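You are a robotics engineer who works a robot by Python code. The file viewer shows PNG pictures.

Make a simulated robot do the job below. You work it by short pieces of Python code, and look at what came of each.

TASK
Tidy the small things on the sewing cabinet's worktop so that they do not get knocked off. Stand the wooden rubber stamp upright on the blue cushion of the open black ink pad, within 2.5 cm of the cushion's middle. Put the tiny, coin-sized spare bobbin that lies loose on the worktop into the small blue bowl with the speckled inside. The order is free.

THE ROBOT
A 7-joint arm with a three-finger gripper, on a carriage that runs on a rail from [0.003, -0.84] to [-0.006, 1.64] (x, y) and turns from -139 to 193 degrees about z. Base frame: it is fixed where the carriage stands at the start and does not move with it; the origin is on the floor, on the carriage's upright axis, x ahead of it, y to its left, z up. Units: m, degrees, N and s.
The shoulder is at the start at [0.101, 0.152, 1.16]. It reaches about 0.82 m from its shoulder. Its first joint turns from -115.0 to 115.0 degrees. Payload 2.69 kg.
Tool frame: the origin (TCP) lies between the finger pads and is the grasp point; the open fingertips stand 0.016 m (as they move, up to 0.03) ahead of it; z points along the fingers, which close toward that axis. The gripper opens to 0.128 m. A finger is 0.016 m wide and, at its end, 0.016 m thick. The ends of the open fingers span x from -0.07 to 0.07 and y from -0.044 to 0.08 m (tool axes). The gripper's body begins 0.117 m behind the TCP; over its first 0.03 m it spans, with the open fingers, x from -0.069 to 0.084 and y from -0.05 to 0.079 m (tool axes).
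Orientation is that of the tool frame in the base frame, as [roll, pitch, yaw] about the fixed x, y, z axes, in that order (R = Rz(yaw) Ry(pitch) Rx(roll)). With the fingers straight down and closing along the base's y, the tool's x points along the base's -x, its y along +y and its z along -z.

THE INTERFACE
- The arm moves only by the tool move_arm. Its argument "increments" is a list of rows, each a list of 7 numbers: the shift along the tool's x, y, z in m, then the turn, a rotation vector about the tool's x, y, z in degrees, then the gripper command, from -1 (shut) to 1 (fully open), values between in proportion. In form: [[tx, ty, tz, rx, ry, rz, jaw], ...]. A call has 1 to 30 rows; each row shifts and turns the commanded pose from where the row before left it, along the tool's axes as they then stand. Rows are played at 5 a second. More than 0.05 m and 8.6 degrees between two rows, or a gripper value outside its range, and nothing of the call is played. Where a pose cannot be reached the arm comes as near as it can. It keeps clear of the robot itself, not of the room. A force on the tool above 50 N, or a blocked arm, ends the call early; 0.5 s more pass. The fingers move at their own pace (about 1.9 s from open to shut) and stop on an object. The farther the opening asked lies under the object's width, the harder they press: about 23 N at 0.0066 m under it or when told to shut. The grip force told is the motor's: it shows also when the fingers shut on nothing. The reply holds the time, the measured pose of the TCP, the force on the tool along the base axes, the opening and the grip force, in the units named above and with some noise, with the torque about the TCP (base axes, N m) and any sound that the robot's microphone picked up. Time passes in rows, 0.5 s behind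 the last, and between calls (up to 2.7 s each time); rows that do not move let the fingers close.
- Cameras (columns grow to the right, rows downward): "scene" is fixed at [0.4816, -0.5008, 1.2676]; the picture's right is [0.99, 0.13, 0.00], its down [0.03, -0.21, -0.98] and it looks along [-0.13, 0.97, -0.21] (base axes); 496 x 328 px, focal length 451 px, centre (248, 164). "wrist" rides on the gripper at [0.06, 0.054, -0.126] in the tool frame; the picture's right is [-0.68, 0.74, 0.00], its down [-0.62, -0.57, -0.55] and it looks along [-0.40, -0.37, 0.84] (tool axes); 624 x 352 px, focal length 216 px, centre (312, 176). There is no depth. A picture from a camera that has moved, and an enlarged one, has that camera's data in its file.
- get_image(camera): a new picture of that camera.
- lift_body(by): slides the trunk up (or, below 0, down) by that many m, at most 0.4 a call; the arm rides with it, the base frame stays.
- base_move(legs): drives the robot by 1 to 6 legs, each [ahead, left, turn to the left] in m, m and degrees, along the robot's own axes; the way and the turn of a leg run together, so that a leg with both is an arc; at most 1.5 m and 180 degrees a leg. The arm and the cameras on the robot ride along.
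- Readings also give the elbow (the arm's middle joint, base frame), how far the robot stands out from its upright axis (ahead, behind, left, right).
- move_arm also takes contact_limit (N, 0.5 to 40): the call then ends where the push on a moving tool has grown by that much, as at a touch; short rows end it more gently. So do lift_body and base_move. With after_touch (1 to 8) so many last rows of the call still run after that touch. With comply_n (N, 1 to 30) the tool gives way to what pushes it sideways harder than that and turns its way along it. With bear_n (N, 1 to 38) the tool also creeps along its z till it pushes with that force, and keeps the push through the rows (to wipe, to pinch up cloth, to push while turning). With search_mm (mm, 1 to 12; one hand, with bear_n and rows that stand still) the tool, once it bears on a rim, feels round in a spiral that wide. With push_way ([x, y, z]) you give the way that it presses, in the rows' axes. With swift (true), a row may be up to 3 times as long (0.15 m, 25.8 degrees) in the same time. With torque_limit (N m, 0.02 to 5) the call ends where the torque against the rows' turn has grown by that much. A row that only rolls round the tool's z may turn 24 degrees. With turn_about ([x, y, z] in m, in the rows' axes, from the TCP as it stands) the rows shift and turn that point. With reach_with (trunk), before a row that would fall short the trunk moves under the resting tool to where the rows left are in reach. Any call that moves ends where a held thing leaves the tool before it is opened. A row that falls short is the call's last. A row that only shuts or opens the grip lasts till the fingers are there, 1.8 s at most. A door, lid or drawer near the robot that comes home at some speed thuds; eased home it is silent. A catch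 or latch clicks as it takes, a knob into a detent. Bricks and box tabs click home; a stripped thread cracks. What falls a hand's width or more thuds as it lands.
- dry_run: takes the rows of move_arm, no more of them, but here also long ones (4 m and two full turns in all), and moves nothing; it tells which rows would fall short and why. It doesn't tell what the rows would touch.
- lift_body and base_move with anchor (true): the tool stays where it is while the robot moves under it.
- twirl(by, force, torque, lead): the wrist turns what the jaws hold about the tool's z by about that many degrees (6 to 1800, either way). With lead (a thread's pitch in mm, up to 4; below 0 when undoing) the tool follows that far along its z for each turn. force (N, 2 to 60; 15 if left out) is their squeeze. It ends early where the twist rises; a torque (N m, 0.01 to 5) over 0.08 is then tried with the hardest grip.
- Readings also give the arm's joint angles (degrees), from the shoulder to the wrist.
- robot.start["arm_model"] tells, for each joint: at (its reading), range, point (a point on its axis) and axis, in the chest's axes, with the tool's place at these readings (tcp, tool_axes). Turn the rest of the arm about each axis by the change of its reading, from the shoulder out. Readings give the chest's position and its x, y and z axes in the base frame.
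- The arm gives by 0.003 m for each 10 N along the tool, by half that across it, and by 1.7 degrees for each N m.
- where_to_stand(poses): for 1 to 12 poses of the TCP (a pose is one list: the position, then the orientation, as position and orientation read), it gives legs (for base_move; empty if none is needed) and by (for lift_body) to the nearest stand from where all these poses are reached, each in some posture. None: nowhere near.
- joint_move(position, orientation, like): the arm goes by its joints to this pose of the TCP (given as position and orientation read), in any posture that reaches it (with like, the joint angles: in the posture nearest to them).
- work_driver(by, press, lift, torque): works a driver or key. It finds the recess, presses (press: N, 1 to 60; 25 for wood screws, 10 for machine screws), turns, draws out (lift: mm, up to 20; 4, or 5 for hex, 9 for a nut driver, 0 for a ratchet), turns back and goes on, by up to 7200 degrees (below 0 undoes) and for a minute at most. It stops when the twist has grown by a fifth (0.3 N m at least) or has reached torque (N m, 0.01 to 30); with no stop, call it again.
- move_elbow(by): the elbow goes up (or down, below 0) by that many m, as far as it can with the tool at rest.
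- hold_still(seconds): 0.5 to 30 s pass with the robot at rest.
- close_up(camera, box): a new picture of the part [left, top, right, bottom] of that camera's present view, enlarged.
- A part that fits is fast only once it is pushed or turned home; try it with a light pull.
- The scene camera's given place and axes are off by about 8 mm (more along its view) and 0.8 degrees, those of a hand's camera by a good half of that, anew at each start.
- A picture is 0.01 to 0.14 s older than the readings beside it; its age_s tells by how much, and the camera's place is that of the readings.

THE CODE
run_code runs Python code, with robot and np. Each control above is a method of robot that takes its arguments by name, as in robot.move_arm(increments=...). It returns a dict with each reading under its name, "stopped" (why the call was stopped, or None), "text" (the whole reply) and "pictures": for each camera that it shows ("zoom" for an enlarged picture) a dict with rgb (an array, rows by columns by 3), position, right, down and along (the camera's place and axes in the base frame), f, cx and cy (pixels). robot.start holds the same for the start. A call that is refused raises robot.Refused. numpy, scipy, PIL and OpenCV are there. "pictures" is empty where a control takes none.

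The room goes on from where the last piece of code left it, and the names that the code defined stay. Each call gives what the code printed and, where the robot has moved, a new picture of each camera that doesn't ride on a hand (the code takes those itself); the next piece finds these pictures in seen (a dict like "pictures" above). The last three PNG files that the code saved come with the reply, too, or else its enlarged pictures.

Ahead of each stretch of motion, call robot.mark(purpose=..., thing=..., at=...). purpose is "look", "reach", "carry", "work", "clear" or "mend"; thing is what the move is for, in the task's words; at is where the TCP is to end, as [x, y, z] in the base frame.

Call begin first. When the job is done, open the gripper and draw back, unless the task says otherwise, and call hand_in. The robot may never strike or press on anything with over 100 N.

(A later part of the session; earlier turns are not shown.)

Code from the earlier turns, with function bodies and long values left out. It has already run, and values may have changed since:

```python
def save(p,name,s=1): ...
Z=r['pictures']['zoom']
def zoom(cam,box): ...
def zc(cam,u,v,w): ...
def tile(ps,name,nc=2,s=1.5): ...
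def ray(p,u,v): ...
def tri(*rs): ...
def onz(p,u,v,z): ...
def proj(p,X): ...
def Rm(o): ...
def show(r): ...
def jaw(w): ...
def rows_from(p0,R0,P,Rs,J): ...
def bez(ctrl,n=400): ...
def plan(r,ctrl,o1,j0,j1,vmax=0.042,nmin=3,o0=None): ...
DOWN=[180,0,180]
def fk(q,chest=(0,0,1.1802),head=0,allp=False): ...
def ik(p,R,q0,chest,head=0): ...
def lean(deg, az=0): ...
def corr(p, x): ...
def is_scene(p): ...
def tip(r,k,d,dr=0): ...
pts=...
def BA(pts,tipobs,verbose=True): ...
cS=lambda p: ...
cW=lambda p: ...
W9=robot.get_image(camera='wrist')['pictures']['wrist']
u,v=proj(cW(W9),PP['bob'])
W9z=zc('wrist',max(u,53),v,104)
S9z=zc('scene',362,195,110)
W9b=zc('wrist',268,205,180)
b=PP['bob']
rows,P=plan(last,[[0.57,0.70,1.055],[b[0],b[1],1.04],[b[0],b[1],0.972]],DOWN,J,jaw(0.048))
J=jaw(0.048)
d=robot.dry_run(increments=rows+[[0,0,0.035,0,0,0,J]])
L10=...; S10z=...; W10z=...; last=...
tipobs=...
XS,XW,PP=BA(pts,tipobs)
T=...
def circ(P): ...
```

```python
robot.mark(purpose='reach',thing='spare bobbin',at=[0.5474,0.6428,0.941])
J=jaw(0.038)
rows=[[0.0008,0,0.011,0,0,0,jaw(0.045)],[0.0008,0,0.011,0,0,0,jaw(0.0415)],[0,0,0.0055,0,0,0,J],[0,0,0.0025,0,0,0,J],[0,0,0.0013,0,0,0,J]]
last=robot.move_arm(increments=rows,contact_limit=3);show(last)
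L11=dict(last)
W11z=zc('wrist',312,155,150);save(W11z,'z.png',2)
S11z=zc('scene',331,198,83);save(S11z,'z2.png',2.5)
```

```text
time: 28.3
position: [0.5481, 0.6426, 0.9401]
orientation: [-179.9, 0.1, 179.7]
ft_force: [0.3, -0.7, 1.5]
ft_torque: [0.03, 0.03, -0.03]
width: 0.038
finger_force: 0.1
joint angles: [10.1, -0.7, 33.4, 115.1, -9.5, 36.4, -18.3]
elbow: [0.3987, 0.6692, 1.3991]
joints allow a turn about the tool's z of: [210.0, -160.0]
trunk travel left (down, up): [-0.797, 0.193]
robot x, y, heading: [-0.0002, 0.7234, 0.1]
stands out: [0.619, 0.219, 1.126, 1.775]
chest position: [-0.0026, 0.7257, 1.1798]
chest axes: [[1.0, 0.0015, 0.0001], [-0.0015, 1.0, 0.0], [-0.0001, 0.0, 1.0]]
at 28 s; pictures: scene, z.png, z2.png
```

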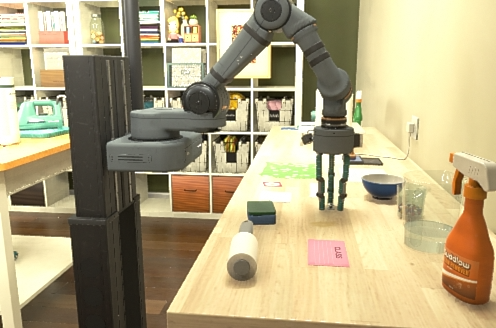

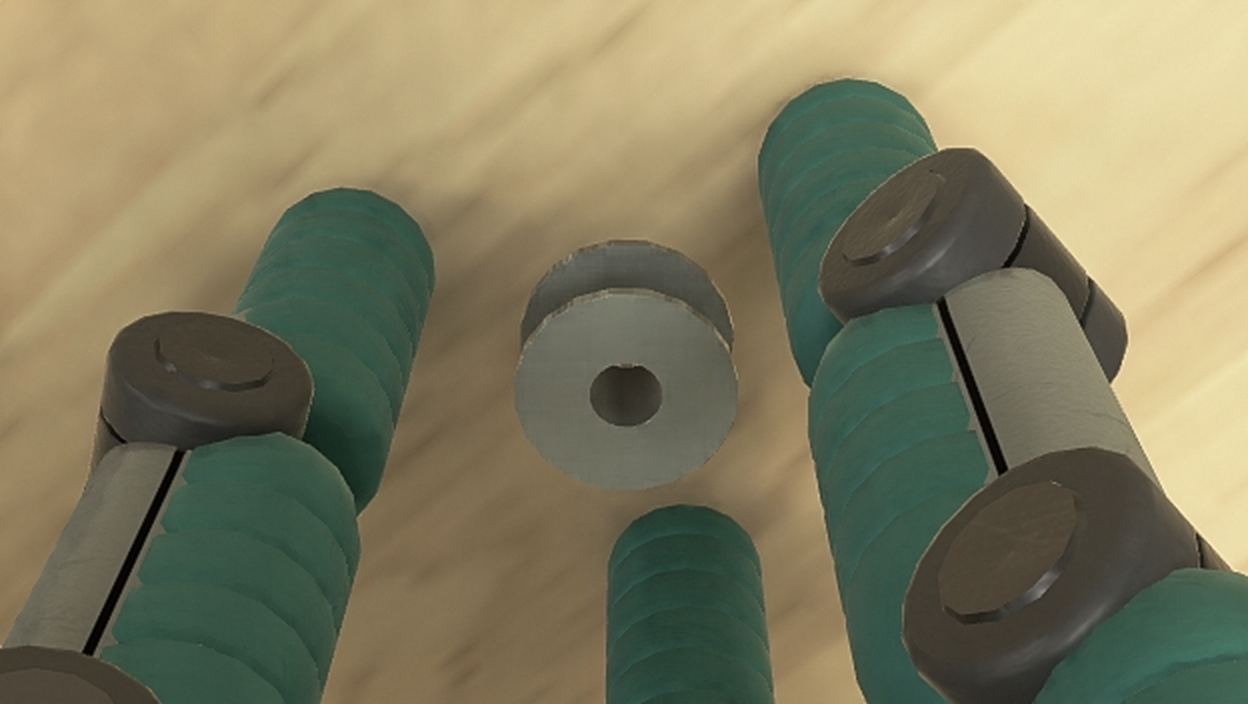

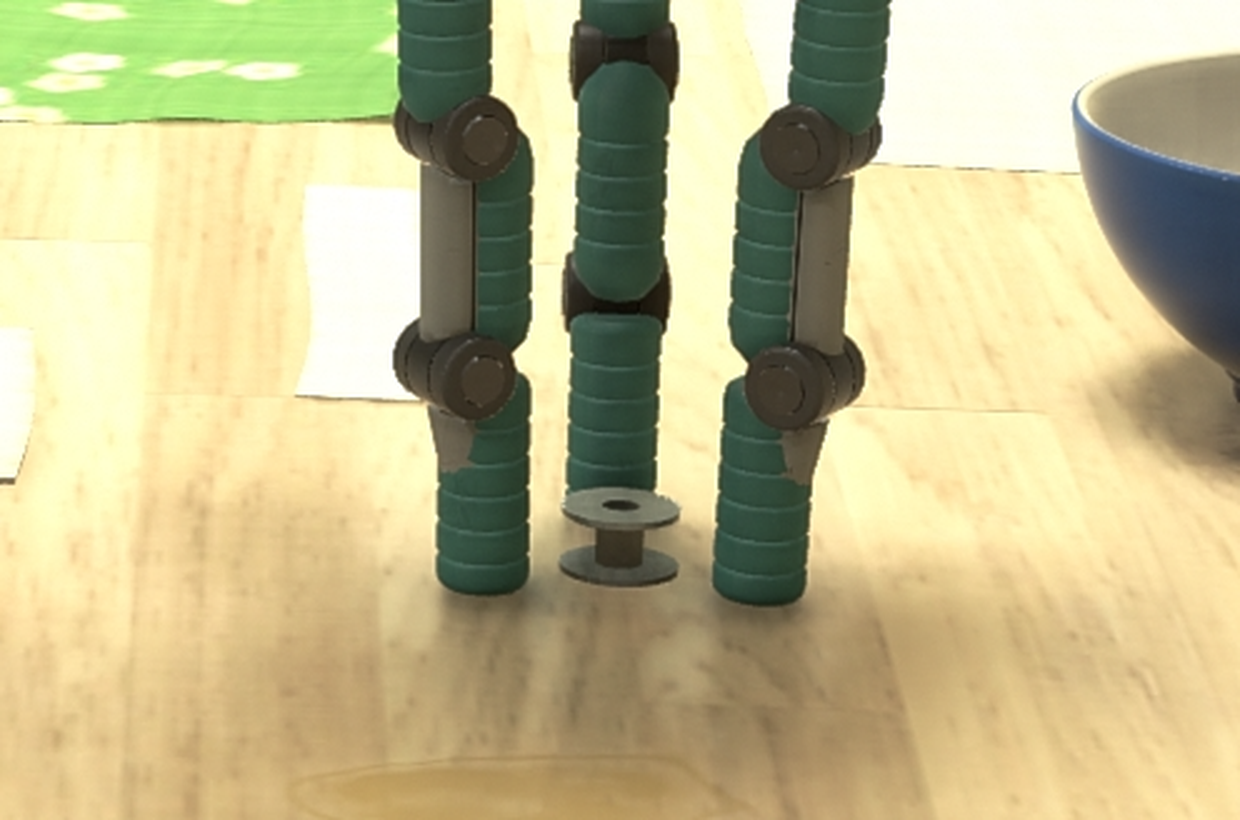

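```python
J=jaw(0.0155)
last=robot.move_arm(increments=[[0,0,-0.0005,0,0,0,jaw(0.03)],[0,0,0,0,0,0,J],[0,0,0,0,0,0,J]]);show(last)
L12=dict(last)
W12z=zc('wrist',312,155,150);save(W12z,'z.png',2)
S12z=zc('scene',331,198,83);save(S12z,'z2.png',2.5)
```

```text
time: 29.7
position: [0.5479, 0.6426, 0.94]
orientation: [-180.0, 0.1, 179.7]
ft_force: [0.1, -0.7, -0.6]
mean force: [0.07, -0.52, -0.11]
ft_torque: [0.0, -0.02, 0.03]
width: 0.0199
finger_force: 12.9
joint angles: [10.1, -0.8, 33.4, 115.2, -9.4, 36.4, -18.4]
elbow: [0.3933, 0.6665, 1.4018]
joints allow a turn about the tool's z of: [210.0, -160.0]
trunk travel left (down, up): [-0.797, 0.193]
robot x, y, heading: [-0.0002, 0.7234, 0.1]
stands out: [0.619, 0.218, 1.126, 1.775]
chest position: [-0.0024, 0.7257, 1.1797]
chest axes: [[1.0, 0.0015, 0.0], [-0.0015, 1.0, 0.0], [0.0, 0.0, 1.0]]
at 30 s; pictures: scene, z.png, z2.png
```

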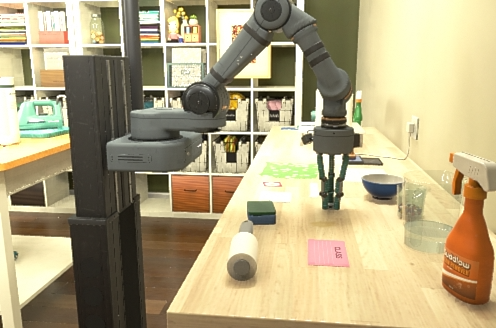

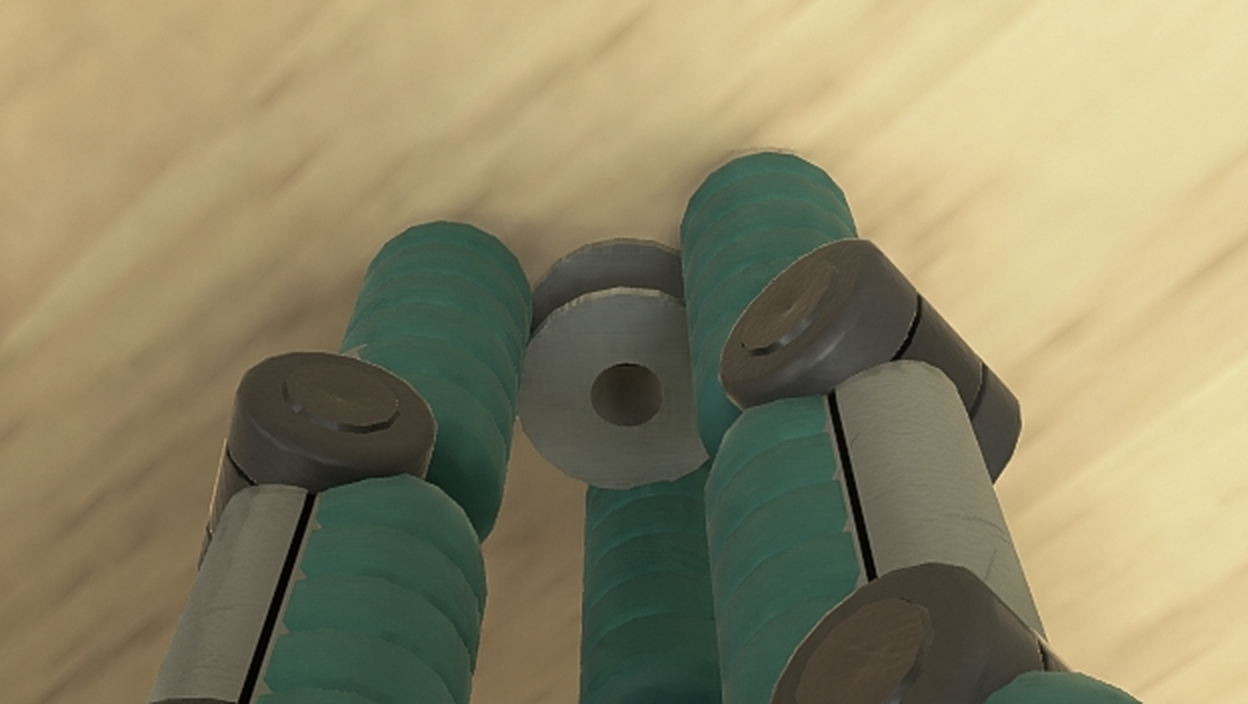

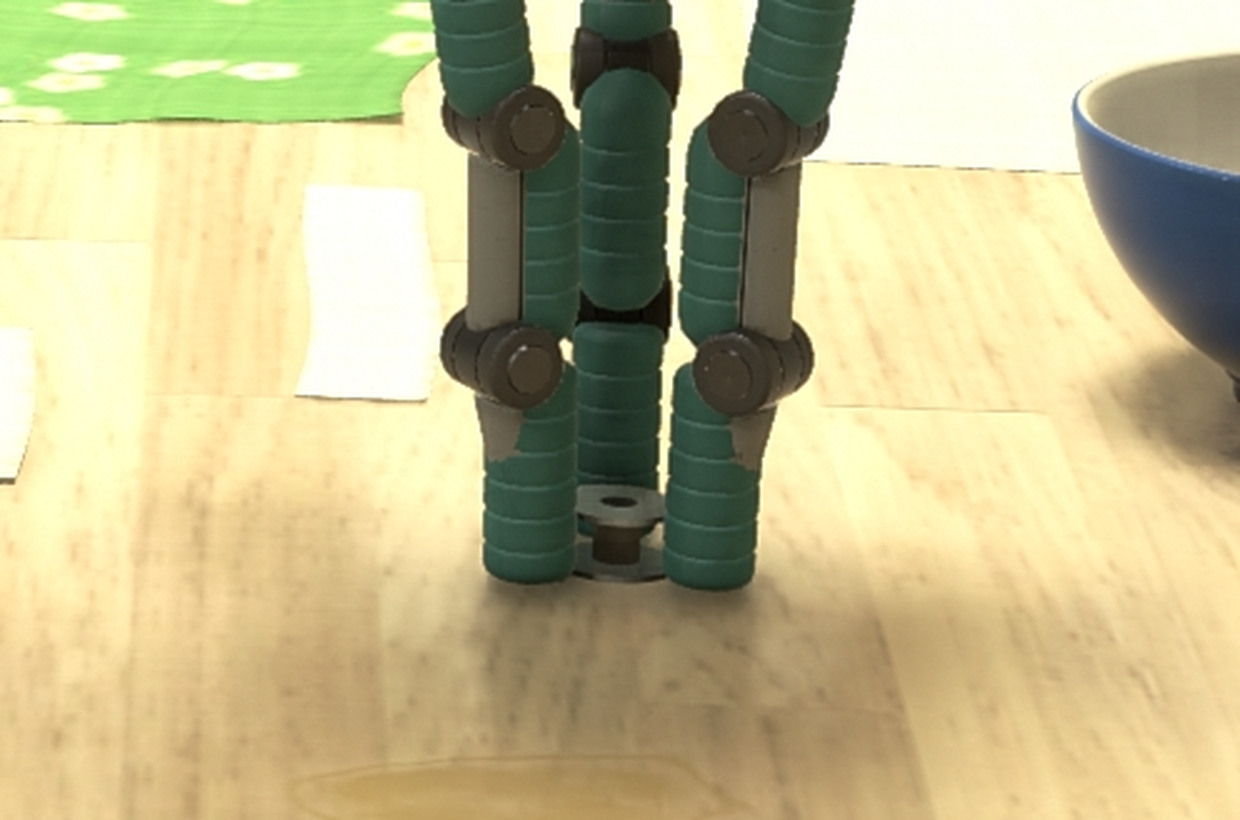

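```python
BW=np.array([0.6950,0.764])
robot.mark(purpose='carry',thing='spare bobbin',at=[0.695,0.764,0.949])
p=last['position']
rows,P=plan(last,[[p[0],p[1],1.03],[0.60,0.686,1.06],[*BW,1.07],[*BW,1.04],[*BW,0.962]],DOWN,J,J,vmax=0.032)
print(np.c_[np.linalg.norm(P[:,:2]-BW,axis=1),P[:,2]-0.03].round(3))
dd=np.linalg.norm(P[:,:2]-BW,axis=1); assert (P[(dd>0.02)&(dd<0.10),2]-0.03>0.982).all()
d=robot.dry_run(increments=rows+[[0,0,0.02,0,0,0,J]]);print(d['text'])
if 'every row' in d['text']:
    last=robot.move_arm(increments=rows);show(last)
    L13=dict(last)
    W13z=zc('wrist',312,176,312);save(W13z,'z.png',2)
    S13z=zc('scene',381,178,90);save(S13z,'z2.png',2)
```

```text
[[0.191 0.916]
 [0.189 0.933]
 [0.181 0.958]
 [0.163 0.982]
 [0.138 1.   ]
 [0.109 1.012]
 [0.079 1.018]
 [0.048 1.018]
 [0.019 1.006]
 [0.004 0.981]
 [0.    0.955]
 [0.    0.938]
 [0.    0.932]]
every row is in reach
time: 32.6
position: [0.6937, 0.765, 0.9624]
orientation: [180.0, 0.2, -179.9]
ft_force: [-0.2, 0.9, 0.0]
ft_torque: [0.0, 0.0, 0.01]
width: 0.0199
finger_force: 13.2
joint angles: [-0.2, -4.4, 55.2, 61.3, -20.9, 74.7, -16.5]
elbow: [0.4696, 0.7438, 1.3154]
joints allow a turn about the tool's z of: [200.0, -150.0]
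trunk travel left (down, up): [-0.797, 0.193]
robot x, y, heading: [-0.0002, 0.7234, 0.1]
stands out: [0.765, 0.218, 1.126, 1.775]
chest position: [-0.0025, 0.7257, 1.1797]
chest axes: [[1.0, 0.0015, 0.0001], [-0.0015, 1.0, 0.0], [-0.0001, 0.0, 1.0]]
at 33 s; pictures: scene, z.png, z2.png
```

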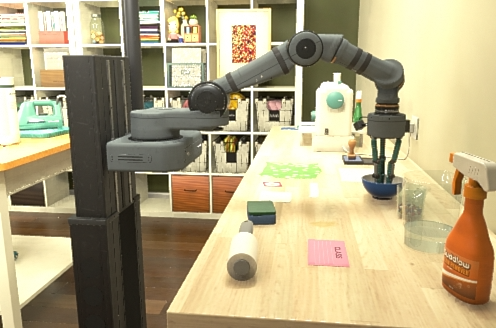

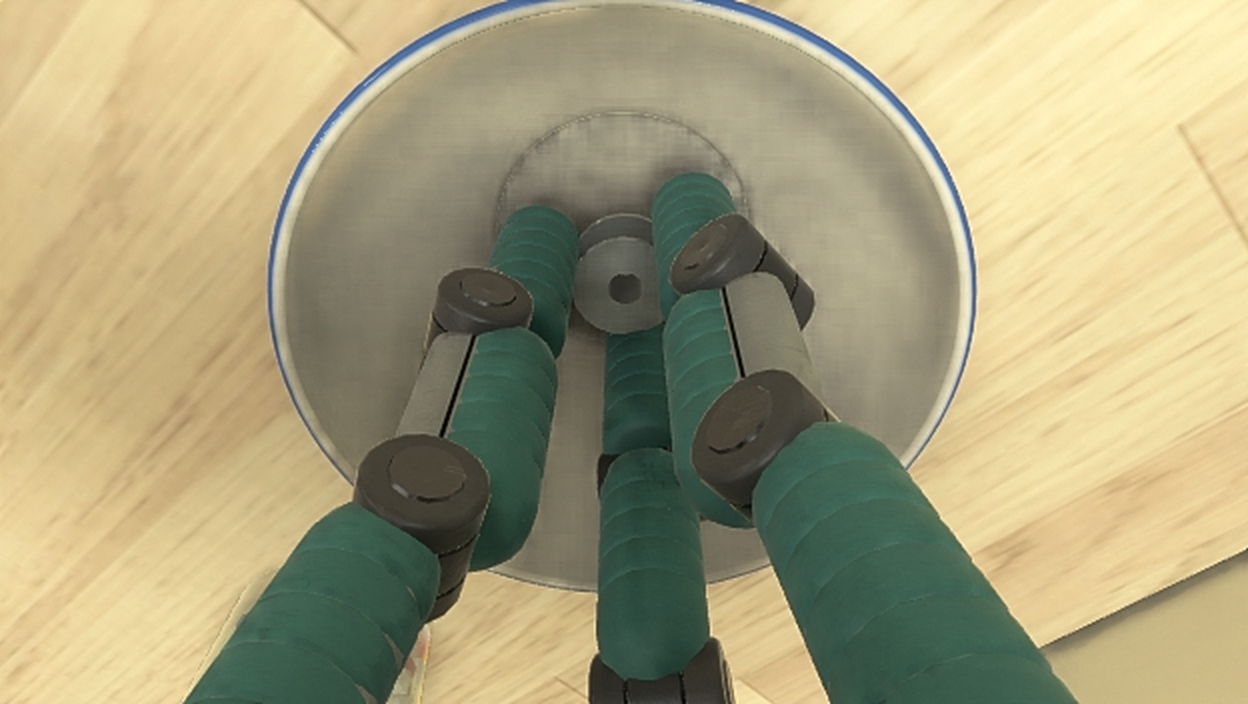

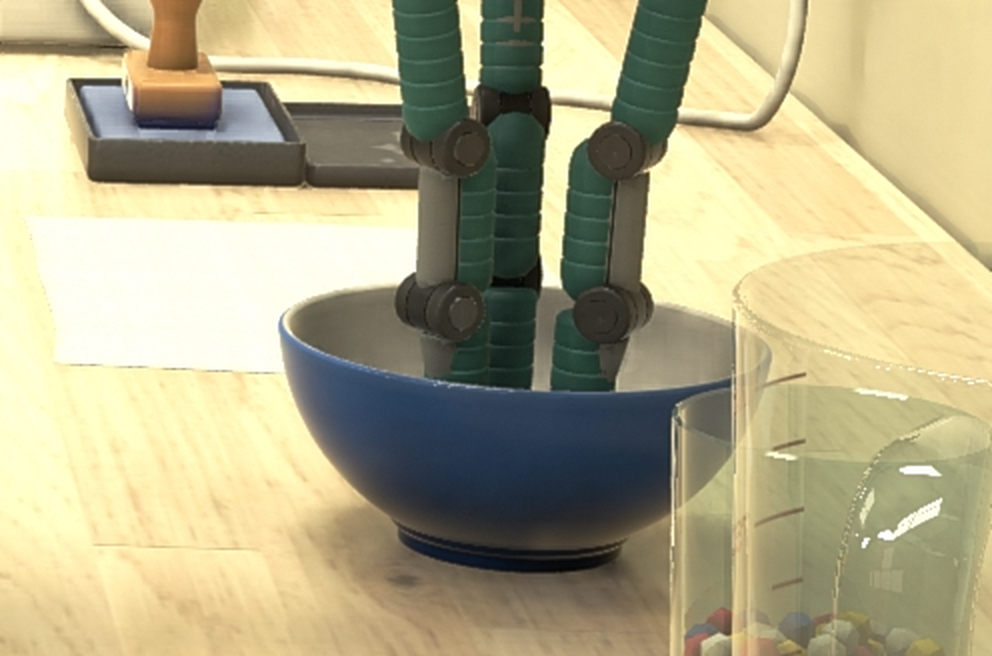

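```python
for z in (0.914,0.917,0.920):
    print(z,circ([onz(cW(W13z),u/2,v/2,z) for u,v in [(497,215),(510,172),(560,126),(620,112),(690,130),(735,175),(748,215)]]))
rows=[[-0.0005,0,0.005,0,0,0,J],[-0.0005,0,0.004,0,0,0,J]]+[[0,0,0.0015,0,0,0,J]]*8
last=robot.move_arm(increments=rows,contact_limit=2.5);show(last)
W14z=zc('wrist',312,176,312);save(W14z,'z.png',2)
```

```text
0.914 (array([0.6964, 0.763 ]), np.float64(0.0277))
0.917 (array([0.6954, 0.764 ]), np.float64(0.0272))
0.92 (array([0.6944, 0.765 ]), np.float64(0.0267))
time: 34.9
position: [0.6945, 0.7647, 0.9464]
orientation: [180.0, 0.3, -179.8]
ft_force: [-0.7, 0.0, -0.7]
ft_torque: [0.02, 0.02, 0.0]
width: 0.0199
finger_force: 12.9
joint angles: [-0.2, -4.4, 56.8, 62.1, -19.9, 71.7, -15.5]
elbow: [0.4758, 0.7454, 1.3102]
joints allow a turn about the tool's z of: [200.0, -160.0]
trunk travel left (down, up): [-0.797, 0.193]
robot x, y, heading: [-0.0002, 0.7234, 0.1]
stands out: [0.766, 0.219, 1.126, 1.775]
chest position: [-0.0026, 0.7257, 1.1797]
chest axes: [[1.0, 0.0015, 0.0001], [-0.0015, 1.0, 0.0], [-0.0001, 0.0, 1.0]]
stopped in row 9: the force on the tool changed by as much as was asked; the commanded pose now lies on the row's line, as far along as the tool got
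at 35 s; pictures: scene, z.png
```

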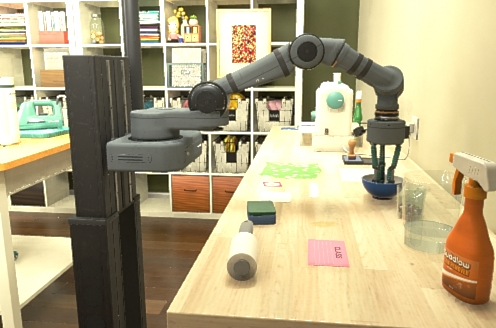

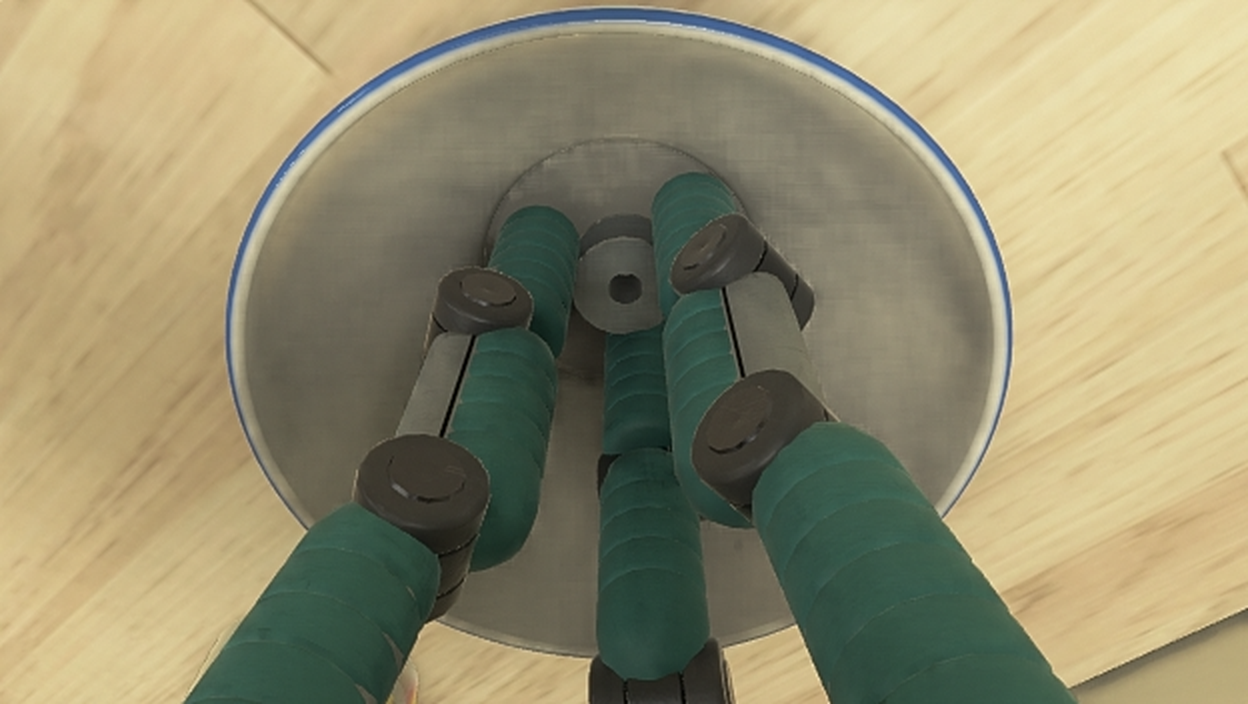

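```python
E=[0.60,0.78,1.14]
robot.mark(purpose='clear',thing='spare bobbin',at=E)
p=last['position']
rows,P=plan(last,[[p[0],p[1],1.04],[p[0],p[1],1.09],[0.67,0.77,1.125],E],DOWN,0,0,vmax=0.032)
for r_,q in zip(rows,P):
    r_[6]=jaw(np.interp(q[2],[0.946,0.955,0.97,1.0,1.03,1.10],[0.025,0.029,0.036,0.05,0.07,0.128]))
rows=[[0,0,0,0,0,0,jaw(0.025)]]+rows
print(np.c_[P,[(r_[6]+1)*0.064 for r_ in rows[1:]]].round(3))
d=robot.dry_run(increments=rows);print(d['text'])
if 'every row' in d['text']:
    last=robot.move_arm(increments=rows);show(last)
    W15=robot.get_image(camera='wrist')['pictures']['wrist'];save(W15,'wrist.png',2)
    Z2=zoom('scene',[220,130,460,310]);tile([Z,Z2,zc('scene',357,147,83),zc('scene',383,186,80)],'t.png')
```

```text
[[0.694 0.765 0.952 0.028]
 [0.694 0.765 0.969 0.035]
 [0.694 0.765 0.994 0.047]
 [0.693 0.765 1.023 0.065]
 [0.69  0.766 1.053 0.089]
 [0.682 0.767 1.081 0.112]
 [0.667 0.77  1.106 0.128]
 [0.644 0.773 1.124 0.128]
 [0.621 0.777 1.134 0.128]
 [0.606 0.779 1.139 0.128]
 [0.6   0.78  1.14  0.128]]
every row is in reach
time: 38.0
position: [0.6008, 0.7796, 1.1408]
orientation: [179.9, -0.2, -179.8]
ft_force: [0.8, 0.0, 0.2]
ft_torque: [-0.02, -0.02, 0.0]
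width: 0.1277
finger_force: 0.1
joint angles: [-0.7, -6.8, 25.6, 73.6, -29.5, 97.2, -22.3]
elbow: [0.37, 0.7454, 1.4249]
joints allow a turn about the tool's z of: [250.0, -150.0]
trunk travel left (down, up): [-0.797, 0.193]
robot x, y, heading: [-0.0003, 0.7234, 0.1]
stands out: [0.684, 0.219, 1.126, 1.775]
chest position: [-0.0024, 0.7257, 1.1797]
chest axes: [[1.0, 0.0015, -0.0001], [-0.0015, 1.0, 0.0], [0.0001, 0.0, 1.0]]
at 38 s; pictures: scene, wrist.png, t.png
```

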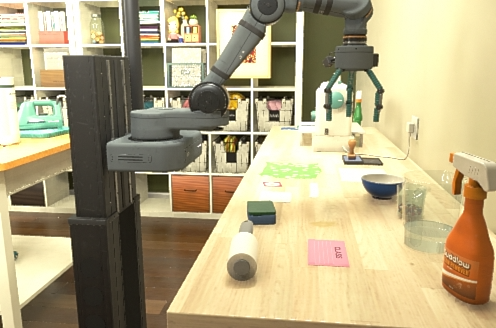

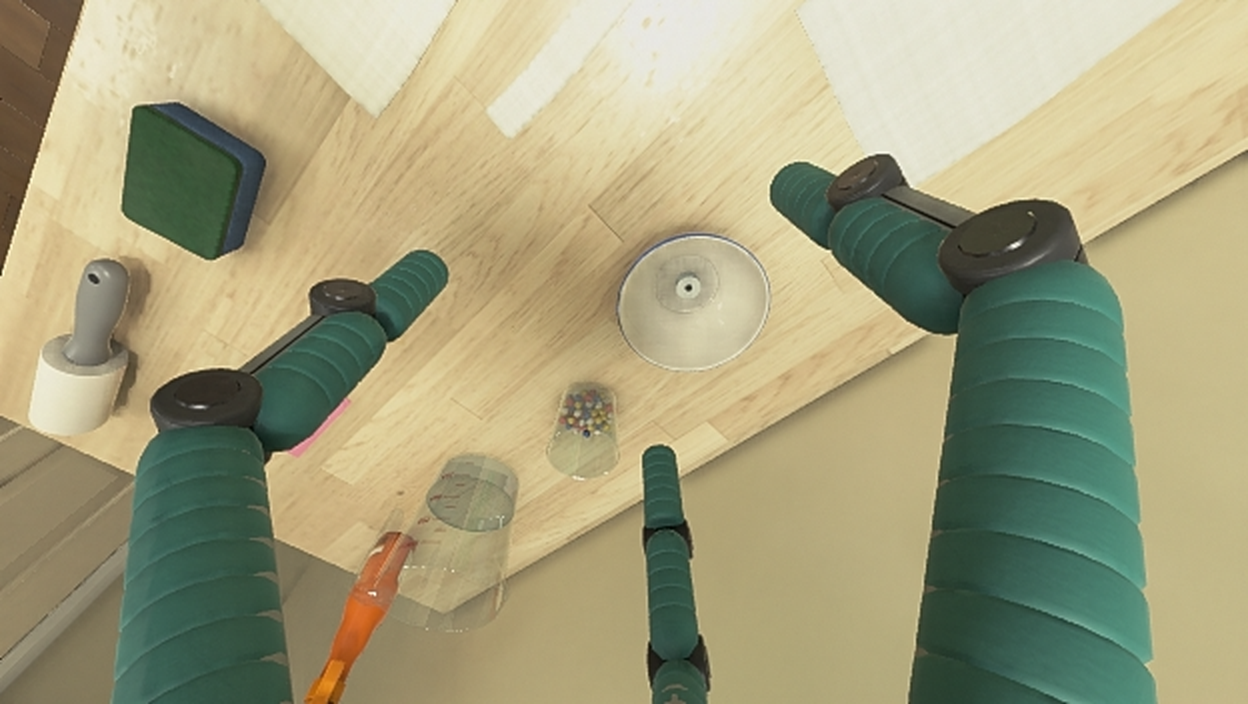

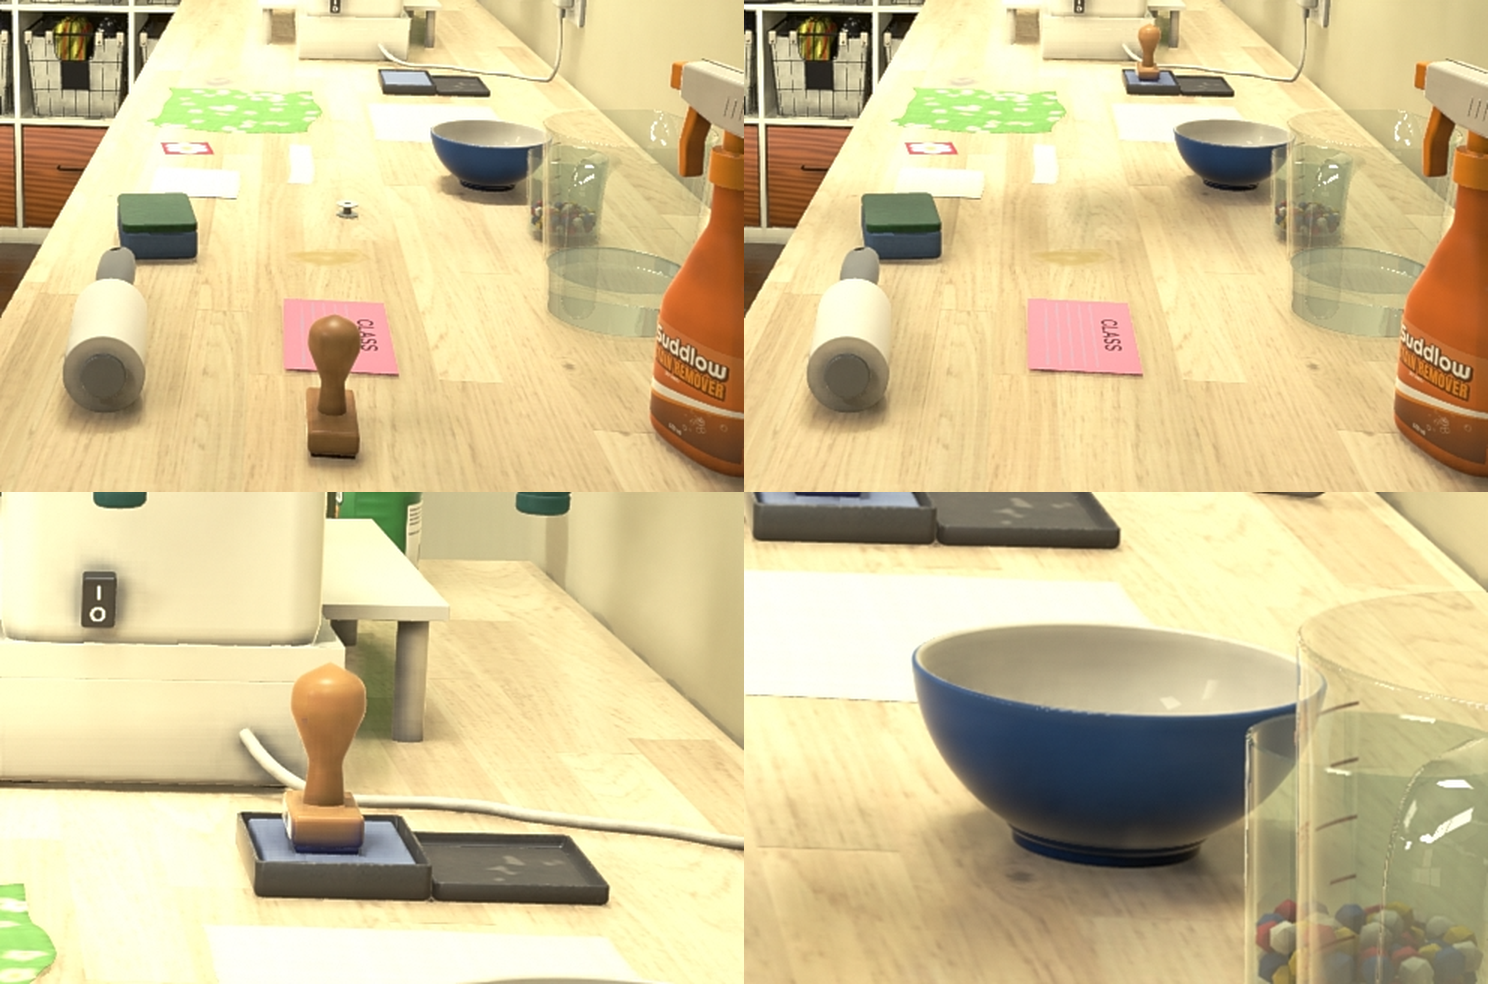

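Request:
hand_in()

```text
Handed in.
```

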